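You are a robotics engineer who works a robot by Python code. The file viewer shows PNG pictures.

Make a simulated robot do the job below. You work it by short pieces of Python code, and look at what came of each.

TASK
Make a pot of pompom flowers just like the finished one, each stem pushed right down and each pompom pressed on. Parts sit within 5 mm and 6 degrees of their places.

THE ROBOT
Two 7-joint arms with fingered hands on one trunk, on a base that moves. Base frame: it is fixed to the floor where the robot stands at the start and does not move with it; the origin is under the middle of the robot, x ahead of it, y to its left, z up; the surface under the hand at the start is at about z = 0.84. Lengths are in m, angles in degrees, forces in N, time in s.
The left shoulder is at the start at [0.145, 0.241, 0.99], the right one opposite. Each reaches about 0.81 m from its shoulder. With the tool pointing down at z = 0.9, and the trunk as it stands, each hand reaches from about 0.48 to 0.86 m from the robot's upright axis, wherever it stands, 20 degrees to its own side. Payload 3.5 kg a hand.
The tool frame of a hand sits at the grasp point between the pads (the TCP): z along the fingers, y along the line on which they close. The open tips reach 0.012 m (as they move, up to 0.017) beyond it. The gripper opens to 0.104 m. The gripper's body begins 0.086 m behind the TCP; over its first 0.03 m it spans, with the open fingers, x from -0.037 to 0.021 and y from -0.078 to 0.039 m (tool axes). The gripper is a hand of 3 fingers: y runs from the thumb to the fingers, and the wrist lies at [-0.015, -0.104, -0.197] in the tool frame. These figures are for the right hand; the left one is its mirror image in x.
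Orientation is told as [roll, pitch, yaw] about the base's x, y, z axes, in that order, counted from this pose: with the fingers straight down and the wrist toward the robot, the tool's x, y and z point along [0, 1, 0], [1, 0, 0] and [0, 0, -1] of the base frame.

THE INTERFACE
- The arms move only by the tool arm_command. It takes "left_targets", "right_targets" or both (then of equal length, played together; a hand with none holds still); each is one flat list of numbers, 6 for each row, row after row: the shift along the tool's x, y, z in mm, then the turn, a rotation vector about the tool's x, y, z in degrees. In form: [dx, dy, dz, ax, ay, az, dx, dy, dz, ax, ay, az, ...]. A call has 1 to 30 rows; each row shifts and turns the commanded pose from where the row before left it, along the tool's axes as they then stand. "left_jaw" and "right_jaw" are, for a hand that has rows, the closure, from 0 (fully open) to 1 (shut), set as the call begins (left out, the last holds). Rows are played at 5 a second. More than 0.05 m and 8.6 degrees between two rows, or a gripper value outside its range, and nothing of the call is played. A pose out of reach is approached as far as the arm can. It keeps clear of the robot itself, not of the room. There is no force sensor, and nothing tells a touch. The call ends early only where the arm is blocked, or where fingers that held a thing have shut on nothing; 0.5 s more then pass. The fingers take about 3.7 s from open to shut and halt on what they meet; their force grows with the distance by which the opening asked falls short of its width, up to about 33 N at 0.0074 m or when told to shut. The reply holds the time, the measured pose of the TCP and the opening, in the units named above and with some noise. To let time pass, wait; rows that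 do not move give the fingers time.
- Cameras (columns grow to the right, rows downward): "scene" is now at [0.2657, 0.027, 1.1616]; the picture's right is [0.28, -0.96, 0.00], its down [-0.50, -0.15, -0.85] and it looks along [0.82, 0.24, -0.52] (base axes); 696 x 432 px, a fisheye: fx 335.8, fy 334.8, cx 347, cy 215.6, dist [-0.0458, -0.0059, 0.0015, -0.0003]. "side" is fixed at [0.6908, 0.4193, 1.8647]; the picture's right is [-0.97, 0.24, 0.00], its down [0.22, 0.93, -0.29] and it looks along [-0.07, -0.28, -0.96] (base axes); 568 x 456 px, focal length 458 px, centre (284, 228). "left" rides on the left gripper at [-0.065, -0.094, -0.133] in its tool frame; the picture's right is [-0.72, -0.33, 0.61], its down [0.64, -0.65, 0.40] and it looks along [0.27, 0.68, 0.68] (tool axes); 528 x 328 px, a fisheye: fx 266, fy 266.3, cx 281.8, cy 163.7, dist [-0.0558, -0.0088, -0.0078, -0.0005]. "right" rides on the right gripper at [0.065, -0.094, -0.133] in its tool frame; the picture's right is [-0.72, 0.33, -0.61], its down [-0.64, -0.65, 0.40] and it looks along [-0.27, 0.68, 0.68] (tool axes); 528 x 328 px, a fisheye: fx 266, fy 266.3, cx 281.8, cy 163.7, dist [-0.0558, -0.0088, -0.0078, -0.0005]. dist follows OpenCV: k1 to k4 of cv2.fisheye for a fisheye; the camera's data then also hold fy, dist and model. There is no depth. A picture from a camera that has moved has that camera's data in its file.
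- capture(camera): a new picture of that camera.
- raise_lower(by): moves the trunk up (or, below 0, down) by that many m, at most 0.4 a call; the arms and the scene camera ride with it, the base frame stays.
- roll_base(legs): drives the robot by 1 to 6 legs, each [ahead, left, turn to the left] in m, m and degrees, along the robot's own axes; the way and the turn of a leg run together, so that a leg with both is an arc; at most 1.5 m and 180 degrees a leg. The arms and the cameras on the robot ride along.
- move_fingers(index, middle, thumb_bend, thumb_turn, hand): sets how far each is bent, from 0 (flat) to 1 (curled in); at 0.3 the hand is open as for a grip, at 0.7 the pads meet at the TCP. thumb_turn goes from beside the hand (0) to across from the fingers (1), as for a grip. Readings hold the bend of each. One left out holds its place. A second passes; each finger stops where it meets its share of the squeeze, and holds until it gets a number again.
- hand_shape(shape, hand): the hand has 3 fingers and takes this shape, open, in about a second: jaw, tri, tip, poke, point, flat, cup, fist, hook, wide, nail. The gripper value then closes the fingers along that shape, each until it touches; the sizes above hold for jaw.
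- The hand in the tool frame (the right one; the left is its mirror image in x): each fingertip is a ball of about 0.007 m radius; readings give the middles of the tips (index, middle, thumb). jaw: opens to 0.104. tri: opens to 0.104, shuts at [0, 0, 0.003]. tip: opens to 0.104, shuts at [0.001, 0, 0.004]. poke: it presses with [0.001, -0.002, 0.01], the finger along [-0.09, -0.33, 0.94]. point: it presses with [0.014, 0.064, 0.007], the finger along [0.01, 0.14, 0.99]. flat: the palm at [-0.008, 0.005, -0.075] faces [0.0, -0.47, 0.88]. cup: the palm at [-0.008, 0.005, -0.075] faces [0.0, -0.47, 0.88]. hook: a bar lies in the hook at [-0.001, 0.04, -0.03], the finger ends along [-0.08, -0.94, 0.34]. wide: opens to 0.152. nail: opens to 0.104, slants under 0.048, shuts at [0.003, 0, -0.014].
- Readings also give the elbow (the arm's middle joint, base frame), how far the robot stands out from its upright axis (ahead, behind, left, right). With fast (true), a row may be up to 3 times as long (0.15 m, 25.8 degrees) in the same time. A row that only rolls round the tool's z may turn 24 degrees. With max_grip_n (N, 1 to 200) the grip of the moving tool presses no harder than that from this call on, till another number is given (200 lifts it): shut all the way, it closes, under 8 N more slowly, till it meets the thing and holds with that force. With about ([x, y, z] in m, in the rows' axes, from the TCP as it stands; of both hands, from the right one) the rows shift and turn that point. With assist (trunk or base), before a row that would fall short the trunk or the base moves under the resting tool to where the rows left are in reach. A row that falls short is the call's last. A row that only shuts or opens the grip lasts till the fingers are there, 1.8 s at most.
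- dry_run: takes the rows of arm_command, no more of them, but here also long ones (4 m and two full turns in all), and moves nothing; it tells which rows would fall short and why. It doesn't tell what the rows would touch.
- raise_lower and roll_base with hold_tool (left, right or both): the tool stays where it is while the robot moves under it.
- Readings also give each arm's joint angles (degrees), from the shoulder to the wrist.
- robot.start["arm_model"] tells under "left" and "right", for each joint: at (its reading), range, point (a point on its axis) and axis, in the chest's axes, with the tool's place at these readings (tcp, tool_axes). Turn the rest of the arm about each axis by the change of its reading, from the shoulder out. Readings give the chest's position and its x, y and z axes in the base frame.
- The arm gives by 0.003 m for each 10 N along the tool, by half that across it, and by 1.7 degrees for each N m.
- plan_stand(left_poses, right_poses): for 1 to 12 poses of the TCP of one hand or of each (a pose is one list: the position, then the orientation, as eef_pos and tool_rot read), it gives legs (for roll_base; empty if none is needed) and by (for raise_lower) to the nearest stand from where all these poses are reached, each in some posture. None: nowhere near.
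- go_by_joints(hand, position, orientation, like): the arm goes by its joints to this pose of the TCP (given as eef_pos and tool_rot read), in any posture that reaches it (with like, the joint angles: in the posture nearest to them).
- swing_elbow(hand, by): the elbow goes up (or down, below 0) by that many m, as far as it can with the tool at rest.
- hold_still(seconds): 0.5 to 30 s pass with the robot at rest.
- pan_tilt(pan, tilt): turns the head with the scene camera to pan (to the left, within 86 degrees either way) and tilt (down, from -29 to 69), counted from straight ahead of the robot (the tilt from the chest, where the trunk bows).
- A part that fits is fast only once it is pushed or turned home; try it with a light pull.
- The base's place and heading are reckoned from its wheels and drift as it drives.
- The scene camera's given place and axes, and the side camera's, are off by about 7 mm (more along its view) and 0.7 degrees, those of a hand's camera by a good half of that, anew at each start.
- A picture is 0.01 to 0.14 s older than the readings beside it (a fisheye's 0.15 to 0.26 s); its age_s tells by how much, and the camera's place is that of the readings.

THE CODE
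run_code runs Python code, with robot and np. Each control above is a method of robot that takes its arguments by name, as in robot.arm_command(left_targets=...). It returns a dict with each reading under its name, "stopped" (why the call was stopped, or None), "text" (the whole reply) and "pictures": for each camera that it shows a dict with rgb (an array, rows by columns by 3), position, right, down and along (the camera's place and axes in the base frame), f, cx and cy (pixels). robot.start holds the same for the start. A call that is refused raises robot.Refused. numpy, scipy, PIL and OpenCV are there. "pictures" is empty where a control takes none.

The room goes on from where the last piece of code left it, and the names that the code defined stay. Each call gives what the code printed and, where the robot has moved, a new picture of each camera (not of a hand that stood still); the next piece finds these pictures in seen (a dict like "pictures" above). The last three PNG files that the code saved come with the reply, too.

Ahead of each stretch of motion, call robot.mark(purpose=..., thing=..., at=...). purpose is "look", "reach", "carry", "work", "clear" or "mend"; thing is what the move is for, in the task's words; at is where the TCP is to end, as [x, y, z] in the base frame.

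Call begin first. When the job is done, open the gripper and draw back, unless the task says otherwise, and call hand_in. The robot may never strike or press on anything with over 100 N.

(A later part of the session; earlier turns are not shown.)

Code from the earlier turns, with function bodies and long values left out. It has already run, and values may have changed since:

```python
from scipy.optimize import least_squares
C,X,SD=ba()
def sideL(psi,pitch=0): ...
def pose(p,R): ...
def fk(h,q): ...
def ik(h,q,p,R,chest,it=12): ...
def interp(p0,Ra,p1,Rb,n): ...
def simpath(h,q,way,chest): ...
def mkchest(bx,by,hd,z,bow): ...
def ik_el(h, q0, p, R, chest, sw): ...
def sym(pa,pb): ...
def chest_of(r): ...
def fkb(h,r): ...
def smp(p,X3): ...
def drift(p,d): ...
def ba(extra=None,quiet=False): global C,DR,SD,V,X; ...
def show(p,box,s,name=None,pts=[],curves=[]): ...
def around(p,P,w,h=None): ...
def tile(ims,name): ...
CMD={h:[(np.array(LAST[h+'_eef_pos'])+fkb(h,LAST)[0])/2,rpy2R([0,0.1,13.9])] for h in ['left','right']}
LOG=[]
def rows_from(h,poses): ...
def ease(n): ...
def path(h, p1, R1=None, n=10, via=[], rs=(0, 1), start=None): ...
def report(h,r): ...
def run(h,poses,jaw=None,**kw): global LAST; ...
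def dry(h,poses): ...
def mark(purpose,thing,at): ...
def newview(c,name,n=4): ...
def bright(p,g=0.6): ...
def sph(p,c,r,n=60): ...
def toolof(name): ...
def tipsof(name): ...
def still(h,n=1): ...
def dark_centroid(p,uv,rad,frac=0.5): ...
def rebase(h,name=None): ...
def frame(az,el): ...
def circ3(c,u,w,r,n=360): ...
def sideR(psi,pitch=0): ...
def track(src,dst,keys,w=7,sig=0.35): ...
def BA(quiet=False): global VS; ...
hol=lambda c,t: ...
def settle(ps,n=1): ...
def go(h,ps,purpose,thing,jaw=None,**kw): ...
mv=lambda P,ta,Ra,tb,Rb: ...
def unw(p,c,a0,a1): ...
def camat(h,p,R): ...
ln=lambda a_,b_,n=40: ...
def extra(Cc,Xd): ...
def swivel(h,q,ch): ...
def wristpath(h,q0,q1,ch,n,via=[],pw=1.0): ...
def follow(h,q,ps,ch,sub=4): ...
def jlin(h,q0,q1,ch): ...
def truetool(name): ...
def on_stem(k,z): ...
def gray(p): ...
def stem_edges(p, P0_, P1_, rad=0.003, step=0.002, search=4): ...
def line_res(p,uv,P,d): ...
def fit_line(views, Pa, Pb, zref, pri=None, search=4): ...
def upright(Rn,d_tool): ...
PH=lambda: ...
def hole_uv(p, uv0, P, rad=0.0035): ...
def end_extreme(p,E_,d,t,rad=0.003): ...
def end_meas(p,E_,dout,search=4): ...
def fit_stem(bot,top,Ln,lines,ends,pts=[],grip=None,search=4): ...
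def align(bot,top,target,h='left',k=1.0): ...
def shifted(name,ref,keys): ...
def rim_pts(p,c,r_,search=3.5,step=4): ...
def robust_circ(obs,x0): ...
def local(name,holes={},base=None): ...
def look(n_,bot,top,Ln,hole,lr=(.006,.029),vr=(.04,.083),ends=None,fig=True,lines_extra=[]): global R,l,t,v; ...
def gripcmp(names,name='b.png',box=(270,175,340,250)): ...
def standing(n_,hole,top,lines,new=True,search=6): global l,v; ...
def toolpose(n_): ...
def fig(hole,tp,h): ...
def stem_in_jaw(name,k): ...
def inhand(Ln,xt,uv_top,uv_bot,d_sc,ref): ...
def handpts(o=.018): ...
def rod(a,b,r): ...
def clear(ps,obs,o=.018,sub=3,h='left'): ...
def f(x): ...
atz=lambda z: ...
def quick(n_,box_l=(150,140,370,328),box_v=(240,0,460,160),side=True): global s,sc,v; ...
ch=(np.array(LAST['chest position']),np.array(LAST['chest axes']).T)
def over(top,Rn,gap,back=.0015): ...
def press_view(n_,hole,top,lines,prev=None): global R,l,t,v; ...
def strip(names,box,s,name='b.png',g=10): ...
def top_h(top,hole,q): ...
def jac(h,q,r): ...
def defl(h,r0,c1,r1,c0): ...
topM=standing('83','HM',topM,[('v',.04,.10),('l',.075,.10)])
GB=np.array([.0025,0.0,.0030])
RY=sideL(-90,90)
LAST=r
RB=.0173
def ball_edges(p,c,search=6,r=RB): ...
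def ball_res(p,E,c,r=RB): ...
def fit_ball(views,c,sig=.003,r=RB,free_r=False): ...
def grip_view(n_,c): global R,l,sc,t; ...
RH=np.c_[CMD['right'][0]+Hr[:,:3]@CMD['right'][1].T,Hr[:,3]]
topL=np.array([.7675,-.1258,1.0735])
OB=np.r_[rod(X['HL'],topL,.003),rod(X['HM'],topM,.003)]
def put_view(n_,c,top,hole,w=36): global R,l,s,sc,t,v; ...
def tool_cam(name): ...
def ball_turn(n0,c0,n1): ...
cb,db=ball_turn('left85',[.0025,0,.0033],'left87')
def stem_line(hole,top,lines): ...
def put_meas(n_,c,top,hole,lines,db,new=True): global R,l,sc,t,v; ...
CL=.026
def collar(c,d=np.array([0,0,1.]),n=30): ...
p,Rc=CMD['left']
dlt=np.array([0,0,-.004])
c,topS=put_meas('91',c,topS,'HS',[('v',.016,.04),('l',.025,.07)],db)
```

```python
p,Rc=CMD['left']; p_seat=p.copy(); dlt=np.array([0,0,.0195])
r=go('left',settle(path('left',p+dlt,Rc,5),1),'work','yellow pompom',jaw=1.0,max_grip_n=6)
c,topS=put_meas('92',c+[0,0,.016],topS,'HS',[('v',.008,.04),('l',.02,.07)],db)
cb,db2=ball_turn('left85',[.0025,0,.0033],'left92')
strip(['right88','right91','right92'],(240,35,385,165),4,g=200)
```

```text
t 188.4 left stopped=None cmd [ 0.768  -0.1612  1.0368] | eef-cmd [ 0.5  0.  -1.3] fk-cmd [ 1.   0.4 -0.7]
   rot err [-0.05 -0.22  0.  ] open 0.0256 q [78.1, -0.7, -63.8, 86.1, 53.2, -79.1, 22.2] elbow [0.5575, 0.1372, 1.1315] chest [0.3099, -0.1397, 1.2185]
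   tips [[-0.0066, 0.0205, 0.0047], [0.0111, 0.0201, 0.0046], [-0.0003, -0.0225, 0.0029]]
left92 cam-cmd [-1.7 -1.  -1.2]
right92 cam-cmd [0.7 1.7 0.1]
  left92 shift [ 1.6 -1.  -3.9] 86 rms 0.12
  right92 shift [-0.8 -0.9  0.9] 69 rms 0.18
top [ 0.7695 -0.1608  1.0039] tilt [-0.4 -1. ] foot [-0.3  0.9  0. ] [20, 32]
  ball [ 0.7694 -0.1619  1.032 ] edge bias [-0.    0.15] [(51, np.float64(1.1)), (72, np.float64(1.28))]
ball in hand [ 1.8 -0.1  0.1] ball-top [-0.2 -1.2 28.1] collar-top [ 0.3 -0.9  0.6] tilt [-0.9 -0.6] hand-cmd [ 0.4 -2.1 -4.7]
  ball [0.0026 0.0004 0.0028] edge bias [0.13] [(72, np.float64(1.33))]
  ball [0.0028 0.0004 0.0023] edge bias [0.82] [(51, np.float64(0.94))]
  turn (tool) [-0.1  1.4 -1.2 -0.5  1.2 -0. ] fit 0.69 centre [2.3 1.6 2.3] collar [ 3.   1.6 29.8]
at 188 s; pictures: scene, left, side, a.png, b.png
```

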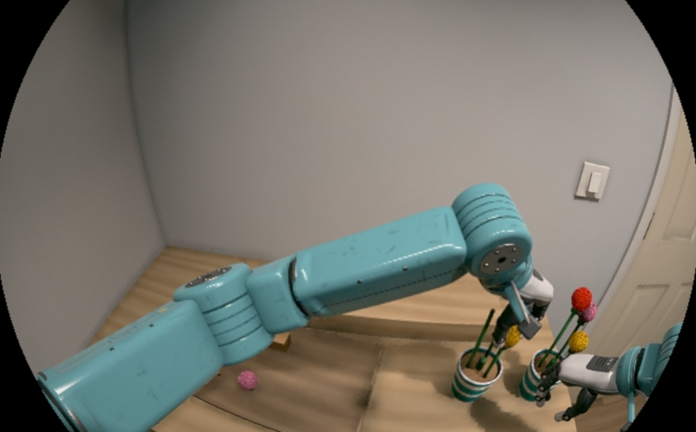

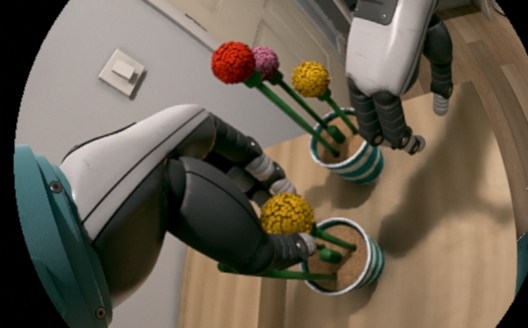

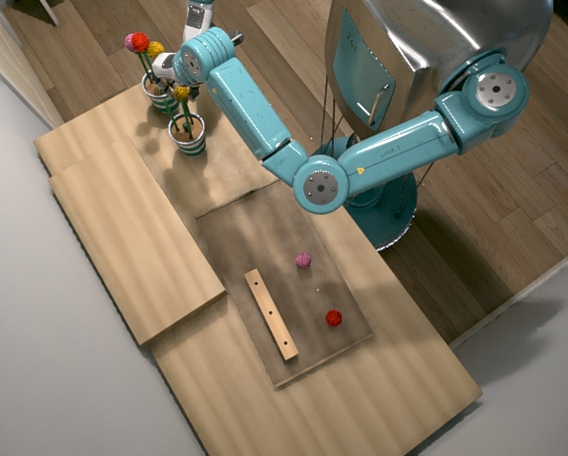

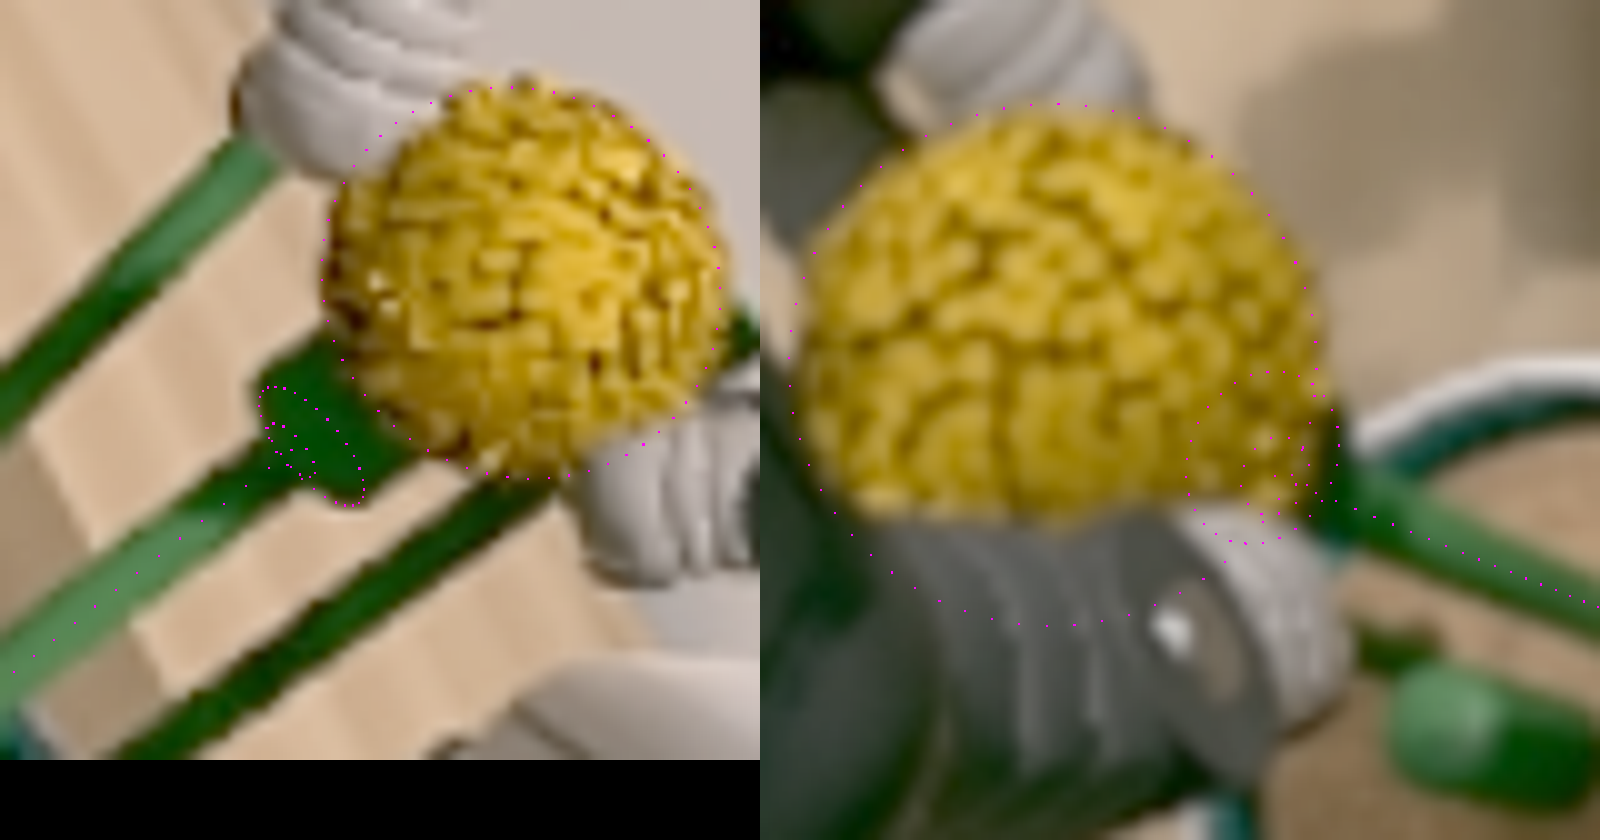

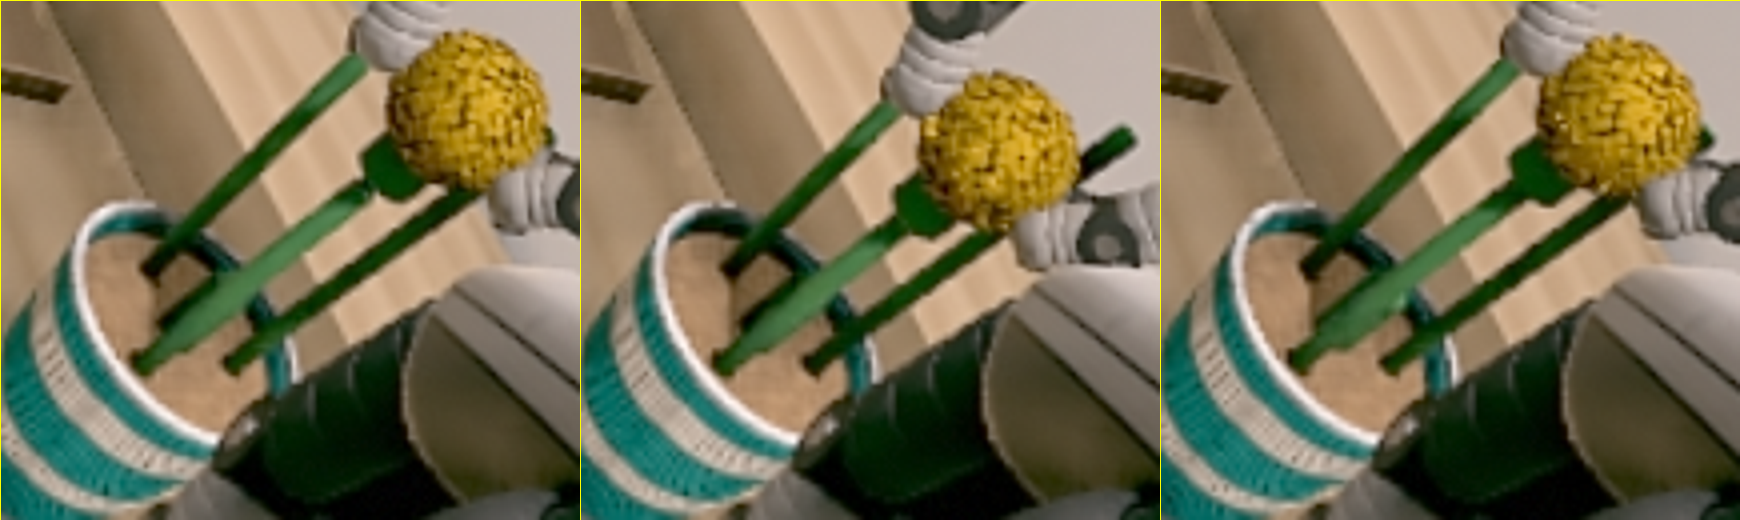

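```python
p,Rc=CMD['left']; dlt=np.array([0,0,.004])
r=go('left',settle(path('left',p+dlt,Rc,2),1),'work','yellow pompom')
c,topS=put_meas('93',c+dlt,topS,'HS',[('v',.008,.04),('l',.02,.07)],db)
strip(['right87','right88','right93'],(240,35,385,165),4,g=200)
```

```text
t 189.1 left stopped=None cmd [ 0.768  -0.1612  1.0408] | eef-cmd [ 1.1 -0.9  0.2] fk-cmd [2.2 0.4 0.3]
   rot err [-0.05 -0.22  0.  ] open 0.0257 q [78.6, -0.9, -63.4, 85.8, 53.5, -79.4, 22.0] elbow [0.5596, 0.1361, 1.134] chest [0.3099, -0.1397, 1.2185]
   tips [[-0.0066, 0.0205, 0.0047], [0.0111, 0.0201, 0.0046], [-0.0003, -0.0225, 0.0029]]
left93 cam-cmd [ 0.   0.5 -1.8]
right93 cam-cmd [0.7 1.7 0.1]
  left93 shift [ 0.6 -2.  -3.9] 92 rms 0.13
  right93 shift [-0.7 -0.7  0.5] 69 rms 0.21
top [ 0.7708 -0.1602  1.0039] tilt [ 0.4 -0.7] foot [-0.2  1.   0. ] [20, 32]
  ball [ 0.7707 -0.1612  1.0349] edge bias [0.32 0.05] [(52, np.float64(1.11)), (71, np.float64(1.16))]
ball in hand [2.4 0.2 0.7] ball-top [-0.1 -1.  31. ] collar-top [ 0.4 -0.7  3.5] tilt [-0.9 -0.5] hand-cmd [ 1.1 -1.7 -5.3]
at 189 s; pictures: scene, left, side, a.png, b.png
```

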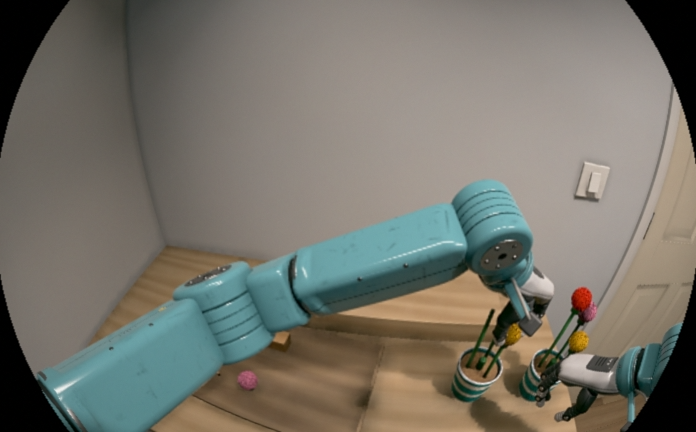

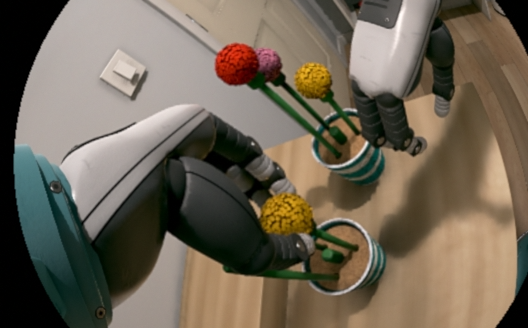

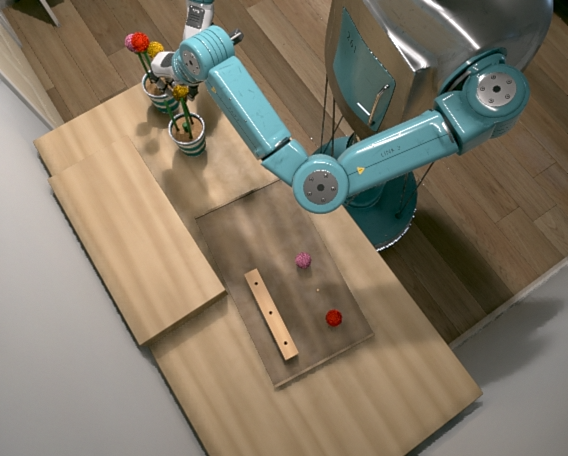

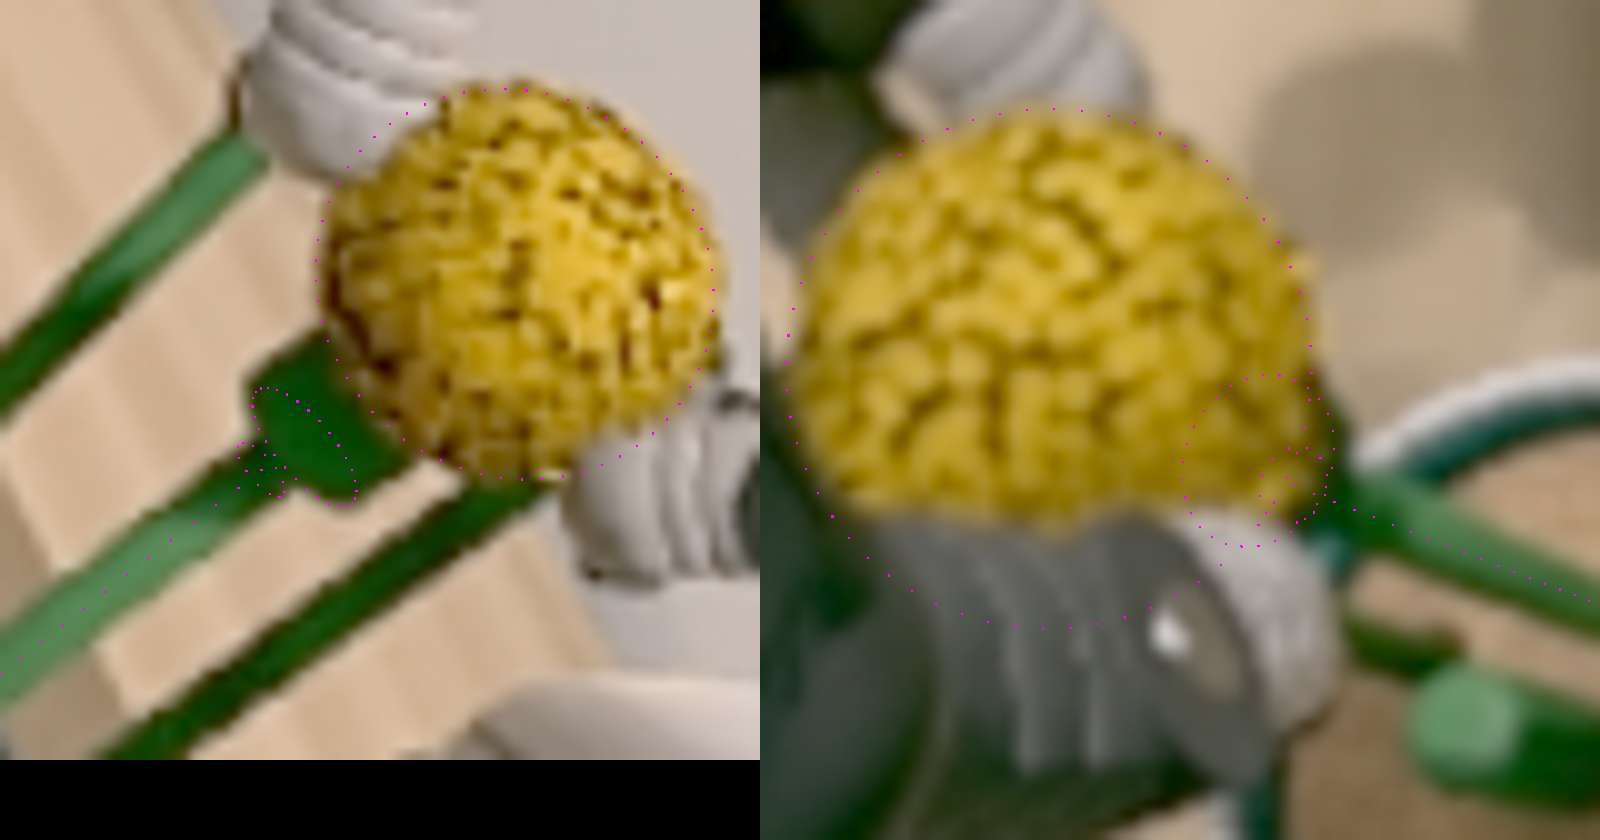

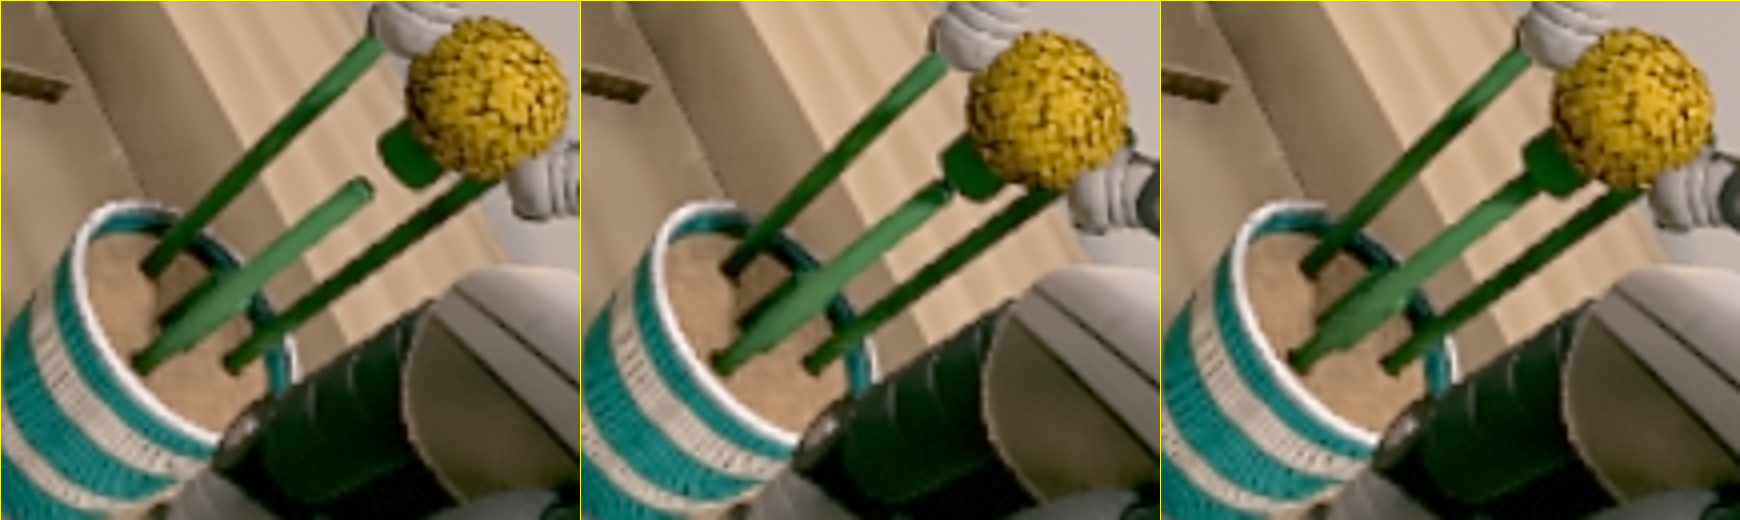

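```python
p,Rc=CMD['left']; p1=np.array([p[0]-.0002,p[1]+.0003,1.0208])
r=go('left',settle(path('left',p1,Rc,5),1),'work','short stem')
c,topS=put_meas('94',np.r_[c[:2],1.0195],topS,'HS',[('v',.016,.04),('l',.025,.07)],db)
r=go('left',still('left',1),'clear','yellow pompom',jaw=0.6)
c,topS=put_meas('95',c,topS,'HS',[('v',.016,.04),('l',.025,.07)],db)
strip(['right91','right94','right95'],(240,35,385,165),4,g=200)
```

```text
t 190.4 left stopped=None cmd [ 0.7678 -0.1609  1.0208] | eef-cmd [ 1.  -0.4  0.7] fk-cmd [1.7 1.  0.9]
   rot err [-0.12 -0.29  0.  ] open 0.0258 q [76.5, -0.3, -64.6, 86.1, 52.0, -77.8, 21.9] elbow [0.5573, 0.1406, 1.125] chest [0.3096, -0.1397, 1.2186]
   tips [[-0.0066, 0.0205, 0.0047], [0.0111, 0.0201, 0.0046], [-0.0003, -0.0225, 0.0029]]
left94 cam-cmd [-1.3  0.8  0.7]
right94 cam-cmd [0.4 1.7 0.2]
  left94 shift [ 1.7 -2.1 -2.7] 89 rms 0.29
  right94 shift [-0.2 -0.6  0.1] 65 rms 0.37
top [ 0.7705 -0.1603  1.0039] tilt [ 0.2 -0.9] foot [-0.2  1.1  0. ] [15, 29]
  ball [ 0.7705 -0.1609  1.019 ] edge bias [ 0.26 -0.02] [(51, np.float64(0.98)), (72, np.float64(1.18))]
ball in hand [2.4 0.2 0.4] ball-top [-0.  -0.6 15.1] collar-top [  0.5  -0.3 -12.3] tilt [-1.  -0.5] hand-cmd [ 1.1 -1.6 -1.4]
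t 191.6 left stopped=None cmd [ 0.7678 -0.1609  1.0208] | eef-cmd [ 0.9 -0.4 -0.5] fk-cmd [1.9 0.7 0.2]
   rot err [-0.05 -0.22  0.1 ] open 0.0395 q [76.5, -0.3, -64.7, 86.1, 52.0, -77.7, 21.9] elbow [0.5545, 0.1423, 1.1222] chest [0.3099, -0.1397, 1.2185]
   tips [[-0.0057, 0.0284, 0.0044], [0.0117, 0.0288, 0.0044], [0.0016, -0.0294, 0.0031]]
left95 cam-cmd [-0.5  0.1  0.1]
right95 cam-cmd [0.7 1.7 0.1]
  left95 shift [ 1.2 -1.4 -3.2] 87 rms 0.18
  right95 shift [-0.5 -0.5  0.3] 67 rms 0.15
top [ 0.7705 -0.1594  1.0039] tilt [ 0.2 -0.4] foot [-0.2  1.2  0. ] [15, 29]
  ball [ 0.7706 -0.1607  1.0193] edge bias [-0.27  0.44] [(72, np.float64(1.53)), (72, np.float64(0.78))]
ball in hand [ 2.4  0.3 -1.3] ball-top [ 0.1 -1.3 15.4] collar-top [  0.5  -1.  -12.1] tilt [-0.9 -0.5] hand-cmd [ 1.1 -1.4 -2.8]
at 192 s; pictures: scene, left, side, a.png, b.png
```

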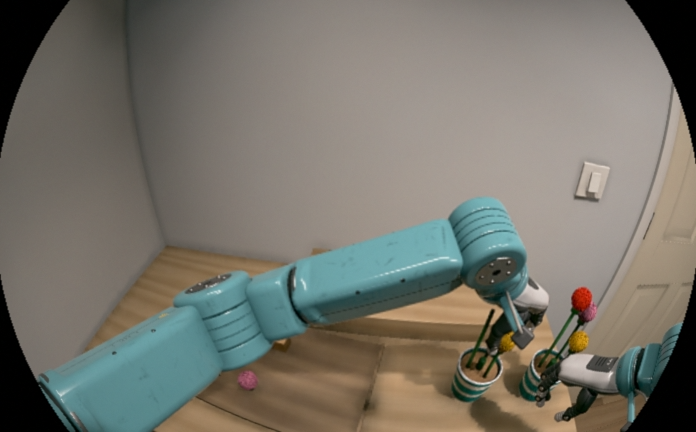

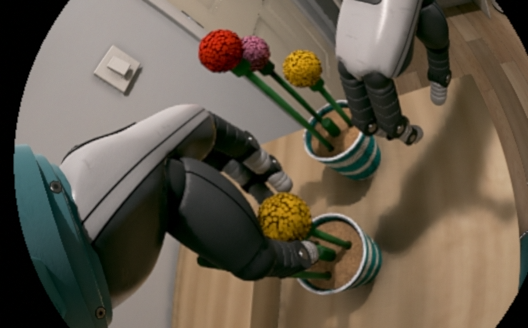

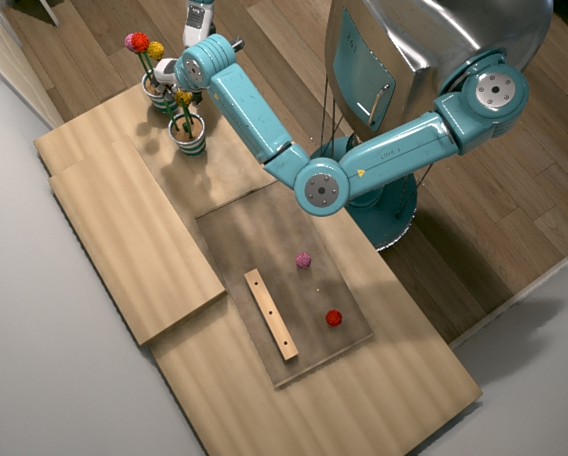

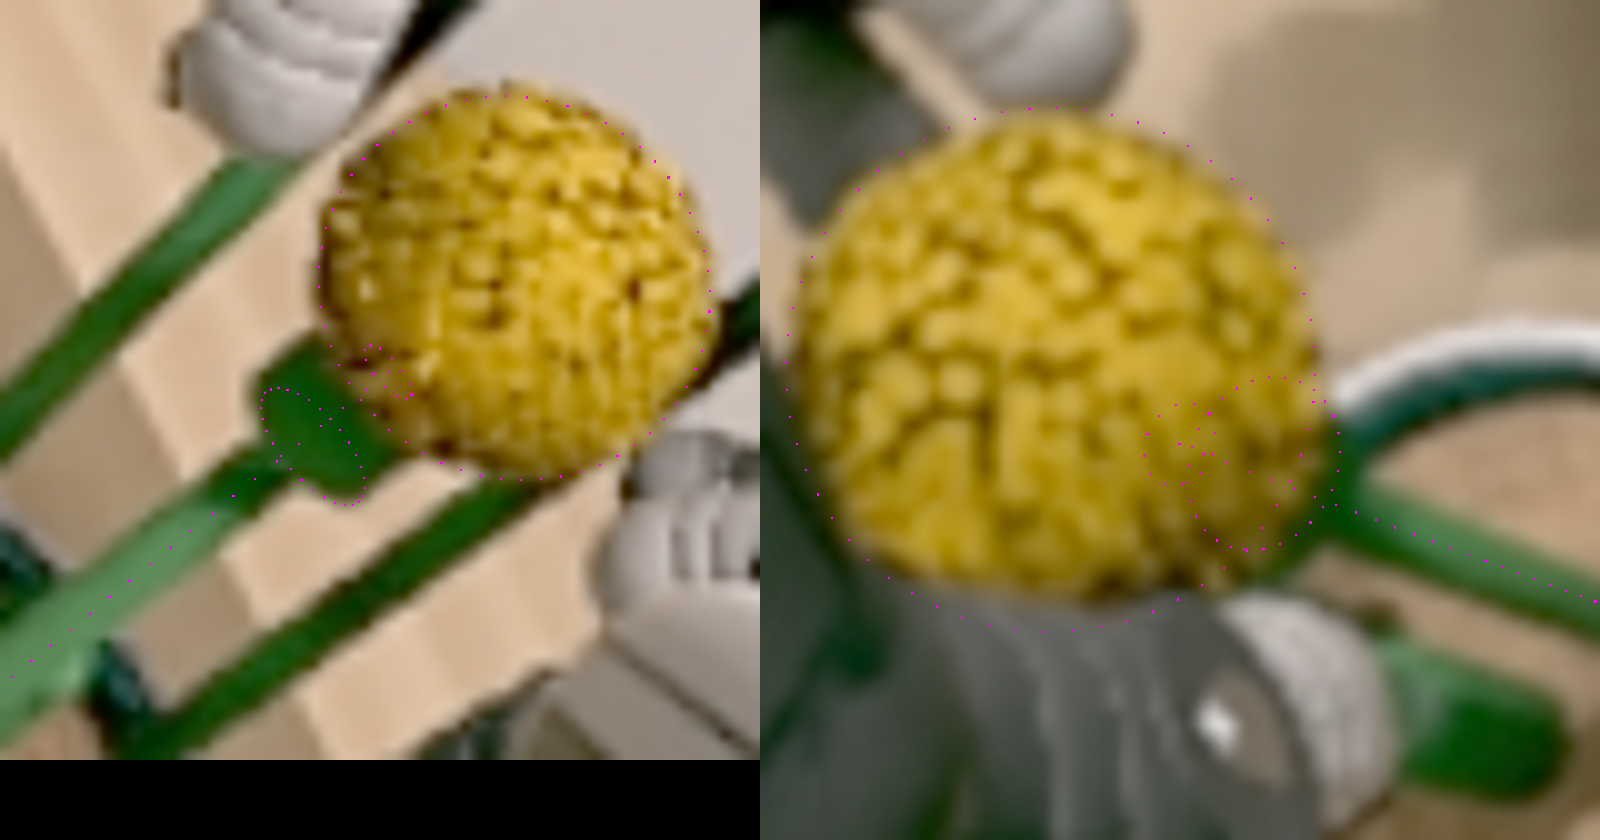

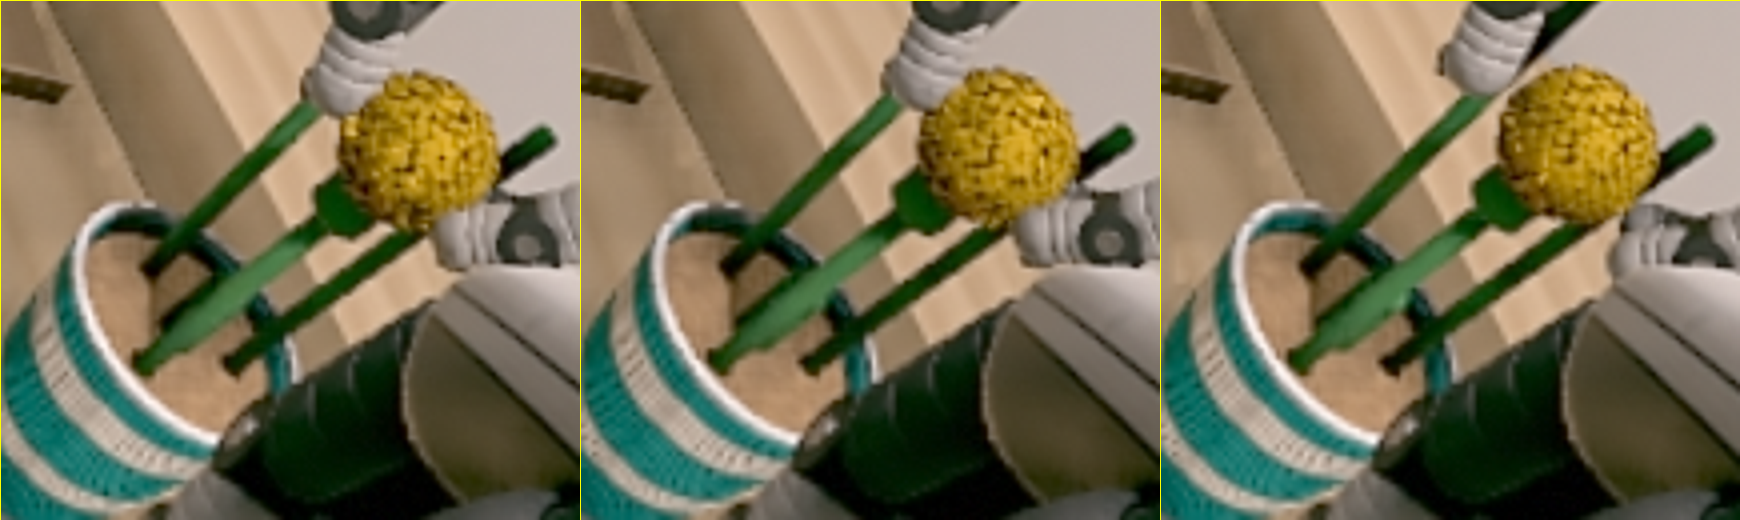

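```python
cYf=c.copy(); p,Rc=CMD['left']; cP=np.array([.5941,.2058,.8749]); gP=cP-RY@GB
ps=settle(path('left',gP,RY,27,via=[p+[0,0,.09],p+[-.03,-.04,.10],[.64,-.14,1.09],[.64,.16,1.04],gP+[-.003,.01,.13],gP+[0,0,.09]],rs=(.15,.85)),1)
print(np.array([a for a,b in ps]).round(3)); print(clear(ps,OB,o=.029)[:14],clear(ps,np.r_[cYf,RB][None],o=.029)[:8],clear(ps,np.r_[cP,RB][None],o=.029)[-8:],clear(ps,RH,o=.029)[:12])
print(follow('left',np.array(LAST['left_joint angles']),ps[2::3],ch).round(0)); dry('left',ps)
```

```text
[[ 0.768 -0.161  1.028]
 [ 0.767 -0.161  1.037]
 [ 0.766 -0.163  1.05 ]
 [ 0.762 -0.164  1.065]
 [ 0.753 -0.164  1.081]
 [ 0.738 -0.157  1.091]
 [ 0.722 -0.141  1.093]
 [ 0.707 -0.12   1.091]
 [ 0.695 -0.097  1.087]
 [ 0.683 -0.072  1.081]
 [ 0.672 -0.046  1.075]
 [ 0.662 -0.018  1.068]
 [ 0.653  0.01   1.06 ]
 [ 0.644  0.038  1.052]
 [ 0.636  0.067  1.043]
 [ 0.628  0.094  1.033]
 [ 0.621  0.12   1.022]
 [ 0.614  0.145  1.01 ]
 [ 0.608  0.166  0.996]
 [ 0.602  0.184  0.979]
 [ 0.598  0.196  0.96 ]
 [ 0.596  0.201  0.941]
 [ 0.595  0.203  0.923]
 [ 0.594  0.203  0.907]
 [ 0.594  0.203  0.895]
 [ 0.594  0.203  0.885]
 [ 0.594  0.203  0.878]
 [ 0.594  0.203  0.878]]
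[ 10  11  13  17  26  32  22  20  26  45  66  89 114 141] [ 3  4  8 16 27 37 44 50] [62 44 28 16  9  5  4  4] [ 57  57  56  56  56  58  65  79  97 119 145 172]
[[ 80.  -1. -63.  86.  54. -81.  22.   0.  56.  14. 114.]
 [ 83.   0. -60.  93.  57. -87.  27.   0.  56.  15. 116.]
 [ 79.  11. -58. 112.  57. -94.  38.   0.  54.  20. 114.]
 [ 73.  25. -54. 127.  57. -98.  44.   0.  50.  27. 112.]
 [ 65.  42. -48. 136.  57. -95.  46.   0.  43.  33. 111.]
 [ 53.  60. -43. 140.  55. -84.  45.   0.  34.  37. 112.]
 [ 40.  72. -42. 139.  48. -70.  49.   0.  28.  39. 114.]
 [ 32.  73. -46. 135.  38. -62.  50.   0.  27.  39. 113.]
 [ 29.  71. -48. 132.  33. -59.  50.   0.  27.  38. 111.]]
every row is in reach
left fingertips at the last pose, as now bent (base frame): [[0.622, 0.197, 0.874], [0.622, 0.214, 0.874], [0.565, 0.204, 0.875]]
at 192 s; pictures: scene, side
```

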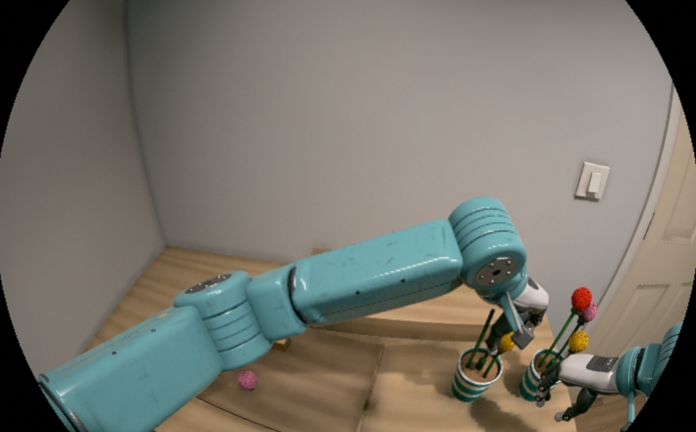

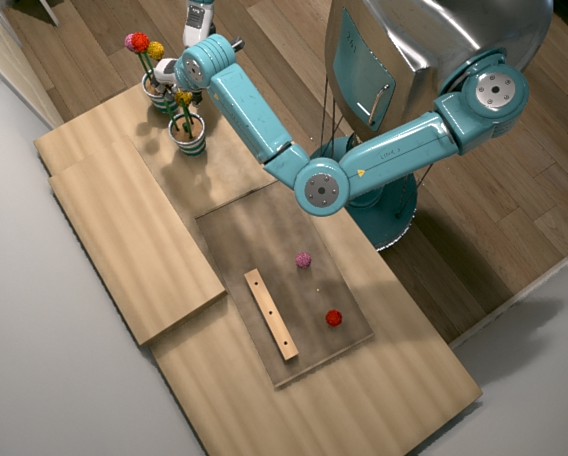

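```python
ps=settle(path('left',gP,RY,26,via=[p+[0,0,.095],p+[-.03,-.04,.11],[.65,-.14,1.095],[.66,.16,1.03],gP+[-.002,.008,.12],gP+[0,0,.09]],rs=(.15,.85)),1)
r=go('left',ps,'reach','pink pompom',jaw=0.56)
c=grip_view('96',cP)
newview('right','right96'); strip(['right95','right96'],(240,0,420,165),4,g=200)
```

```text
t 197.2 left stopped=None cmd [0.5941 0.2033 0.8779] | eef-cmd [ 0.5 -0.5 -1.2] fk-cmd [ 0.5  0.8 -0.1]
   rot err [-0.  -0.1 -0.2] open 0.0445 q [35.2, 72.2, -54.9, 132.5, 32.4, -57.4, 52.6] elbow [0.2706, 0.3851, 1.1208] chest [0.3094, -0.1397, 1.2178]
   tips [[-0.0062, 0.0295, 0.0039], [0.0114, 0.0298, 0.0043], [-0.0002, -0.0307, 0.0033]]
left96 cam-cmd [-0.7  1.  -1.4]
  ball [0.593  0.2052 0.8771] edge bias [0.69 1.31] [(72, np.float64(0.99)), (69, np.float64(0.63))]
[array([ 1.4, -0.9, -0.5]), array([ 2.4, -1.6, -0.4]), array([ 1. , -1.6,  0.7])]
right96 cam-cmd [0.7 1.7 0.1]
at 197 s; pictures: scene, left, side, a.png, b.png
```

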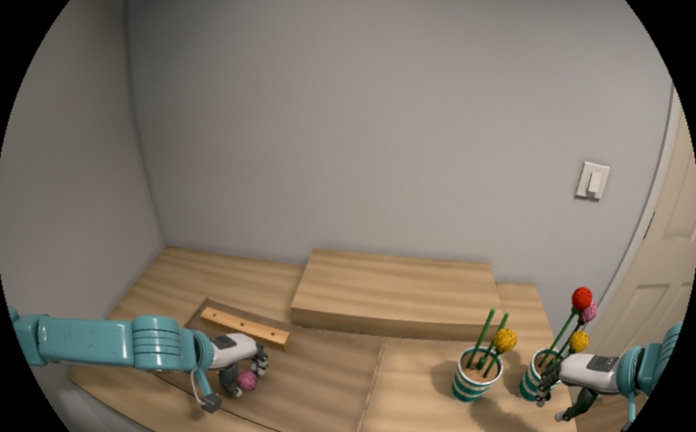

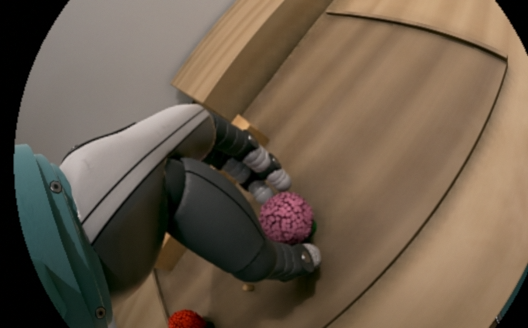

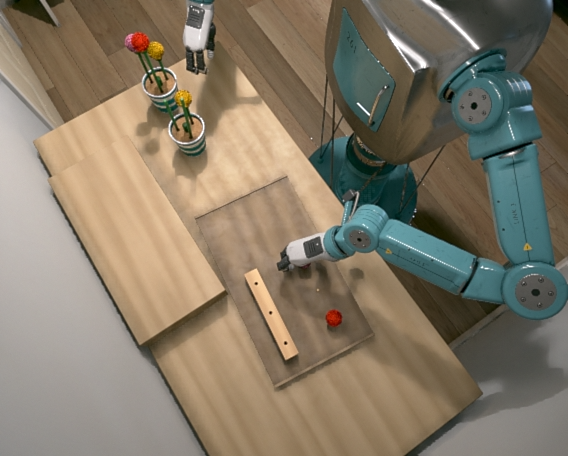

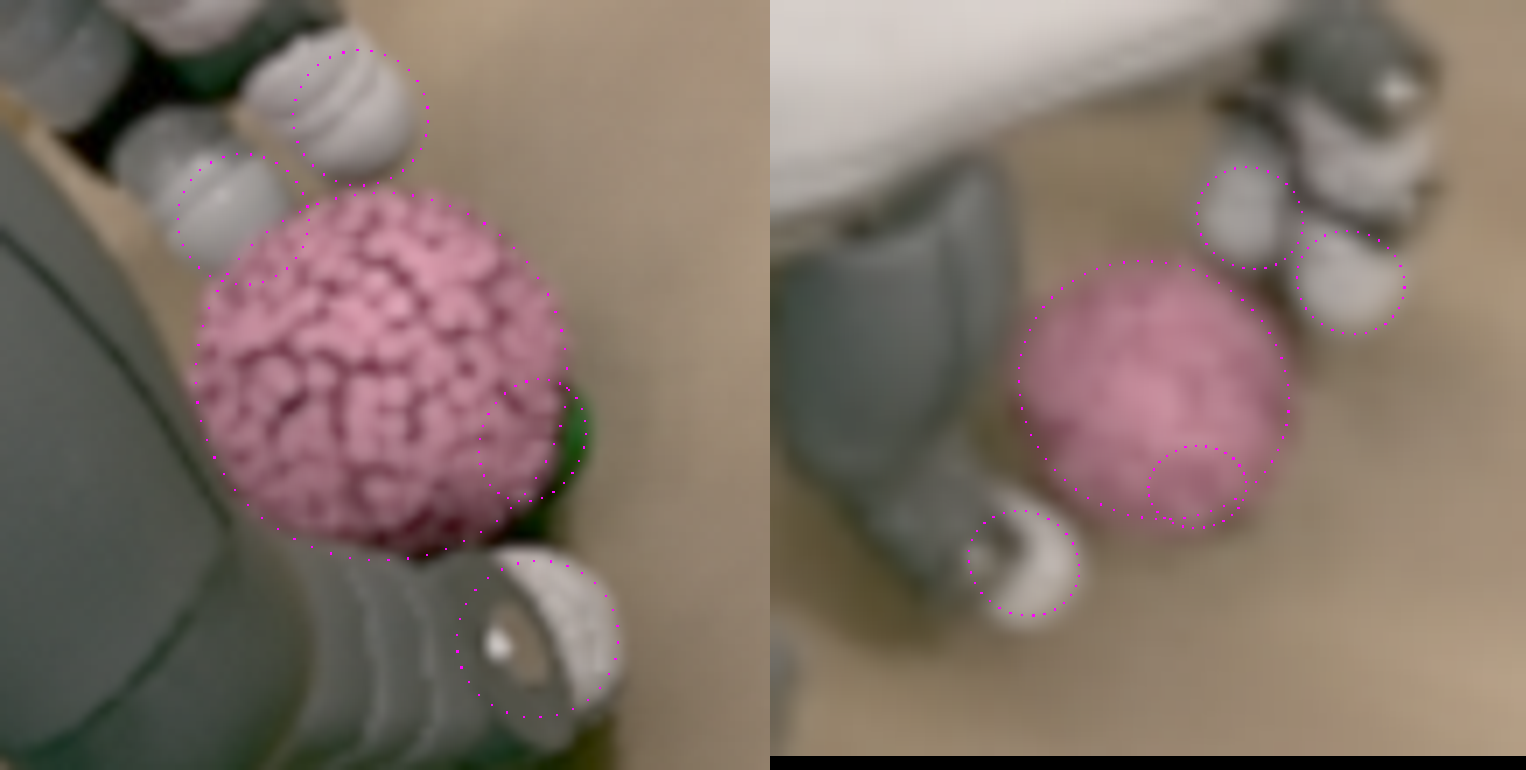

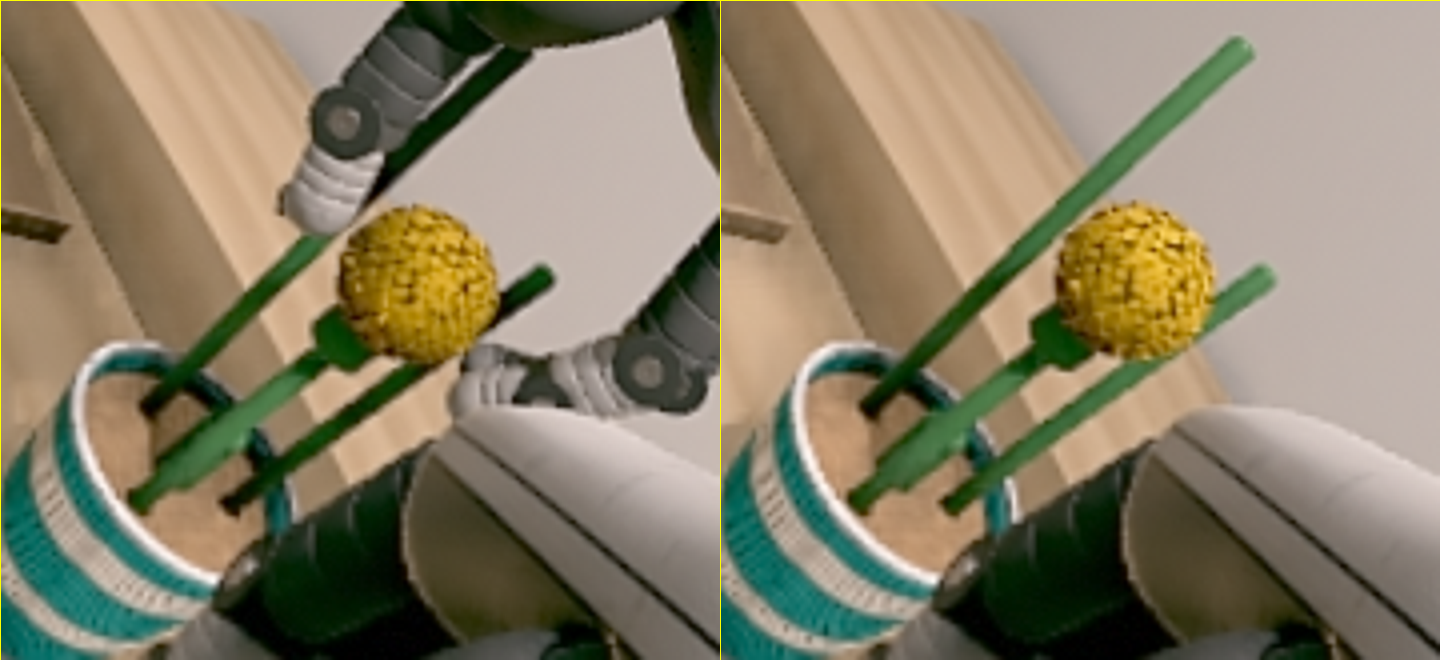

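```python
def fit_ball(views,c,sig=.003,r=RB,eb=1.2):
    c0=np.array(c,float); x=np.r_[c0,np.zeros(len(views))]
    for sr in (6,3):
        D=[(p,ball_edges(p,x[:3],sr)) for p in views]
        so=least_squares(lambda x:np.concatenate([(ball_res(p,E,x[:3],r)-x[3+i])/(.5*np.sqrt(len(E)/12)) for i,(p,E) in enumerate(D) if len(E)>3]+[(x[:3]-c0)/sig,(x[3:]-.5)/eb]),x,x_scale=np.r_[[.001]*3,[1]*len(views)],loss='soft_l1'); x=so.x
    print('  ball',x[:3].round(4),'edge bias',x[3:].round(2),[(len(E),float(np.std(ball_res(p,E,x[:3],r)).round(2))) for p,E in D if len(E)>3]); return x[:3]
cP0=fit_ball([tool_cam('left96')],[.0025,0,.0022],.001)
r=go('left',still('left',2),'reach','pink pompom',jaw=1.0,max_grip_n=5)
c=grip_view('97',cP); cb,db=ball_turn('left96',cP0,'left97')
p,Rc=CMD['left']; RPM=sideL(-162,90); p1=np.r_[topM[:2],1.0388]+[0,0,CL+.006]-RPM@[.0023,0,.0005]-[.001,-.0013,-.002]
ps=settle(path('left',p1,RPM,24,via=[p+[0,0,.10],[.66,.15,1.06],[.80,.0,1.15],p1+[.015,.01,.07],p1+[0,0,.04]],rs=(.08,.8)),1)
OBL=np.r_[rod(X['HL'],topL,.003),np.r_[cYf,RB][None]]; OBF=np.array([[.8258,-.2596,1.0907,RB],[.809,-.2919,1.0204,RB],[.847,-.2896,1.056,RB]])
ext=ps+[(p1-[0,0,.02],RPM)]
print(np.array([a for a,b in ps]).round(3)); print(clear(ext,OBL,o=.029)[-10:],clear(ext,OBF,o=.029)[-10:],clear(ext,RH,o=.021)[-10:])
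print(follow('left',np.array(LAST['left_joint angles']),ps[2::3],ch).round(0)); dry('left',ext)
```

```text
ball [0.0025 0.0006 0.0017] edge bias [1.18] [(72, 0.94)]
t 198.9 left stopped=None cmd [0.5941 0.2033 0.8779] | eef-cmd [ 0.5 -0.6 -0.8] fk-cmd [0.6 1.1 0.3]
   rot err [-0.  -0.1 -0.2] open 0.026 q [35.2, 72.2, -54.8, 132.5, 32.5, -57.5, 52.6] elbow [0.2706, 0.3851, 1.1208] chest [0.3094, -0.1397, 1.2178]
   tips [[-0.0064, 0.0177, 0.0045], [0.0112, 0.0189, 0.0043], [-0.0001, -0.0242, 0.0025]]
left97 cam-cmd [-0.7  0.9 -1.1]
  ball [0.5925 0.206  0.8759] edge bias [0.64 0.48] [(52, 0.91), (69, 0.71)]
[array([ 2.4, -1.4,  1. ]), array([ 3.3, -2.1,  1.2]), array([ 1.6, -2.2,  2.3])]
  ball [0.0025 0.0006 0.0017] edge bias [1.17] [(72, 0.94)]
  ball [ 0.0027 -0.0002  0.002 ] edge bias [0.4] [(56, 1.26)]
  turn (tool) [-0.7  1.   1.6  0.4 -0.7 -0.2] fit 0.60 centre [ 3.1 -0.8  1.8] collar [ 3.5 -0.5 29.3]
[[ 0.594  0.203  0.885]
 [ 0.595  0.202  0.897]
 [ 0.597  0.201  0.911]
 [ 0.601  0.197  0.928]
 [ 0.608  0.191  0.946]
 [ 0.617  0.182  0.966]
 [ 0.629  0.169  0.986]
 [ 0.643  0.154  1.006]
 [ 0.659  0.137  1.025]
 [ 0.675  0.116  1.042]
 [ 0.693  0.094  1.059]
 [ 0.71   0.07   1.074]
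 [ 0.726  0.045  1.087]
 [ 0.742  0.019  1.098]
 [ 0.757 -0.007  1.107]
 [ 0.771 -0.033  1.114]
 [ 0.782 -0.059  1.119]
 [ 0.791 -0.083  1.121]
 [ 0.798 -0.106  1.119]
 [ 0.802 -0.126  1.114]
 [ 0.804 -0.14   1.104]
 [ 0.803 -0.148  1.092]
 [ 0.802 -0.149  1.081]
 [ 0.802 -0.15   1.073]
 [ 0.802 -0.15   1.073]]
[48 42 41 43 31 21 15 14 14 12] [152 127 104  83  66  57  53  51  51  45] [166 149 133 118 103  92  86  84  84  79]
[[ 39.  73. -53. 135.  38. -62.  51.   0.  27.  39. 113.]
 [ 50.  70. -50. 135.  54. -67.  39.   0.  30.  39. 114.]
 [ 63.  57. -49. 126.  68. -76.  22.   0.  37.  37. 113.]
 [ 76.  39. -51. 110.  77. -82.   7.   0.  46.  32. 114.]
 [ 84.  21. -54.  88.  84. -84. -11.   0.  53.  25. 117.]
 [ 91.   4. -56.  65.  87. -85. -28.   0.  56.  17. 120.]
 [ 92.  -6. -58.  56.  84. -80. -28.   0.  57.  12. 120.]
 [ 88.  -6. -60.  58.  83. -78. -28.   0.  57.  11. 119.]]
every row is in reach
left fingertips at the last pose, as now bent (base frame): [[0.802, -0.169, 1.049], [0.819, -0.165, 1.049], [0.795, -0.127, 1.05]]
at 199 s; pictures: scene, left, side, a.png
```

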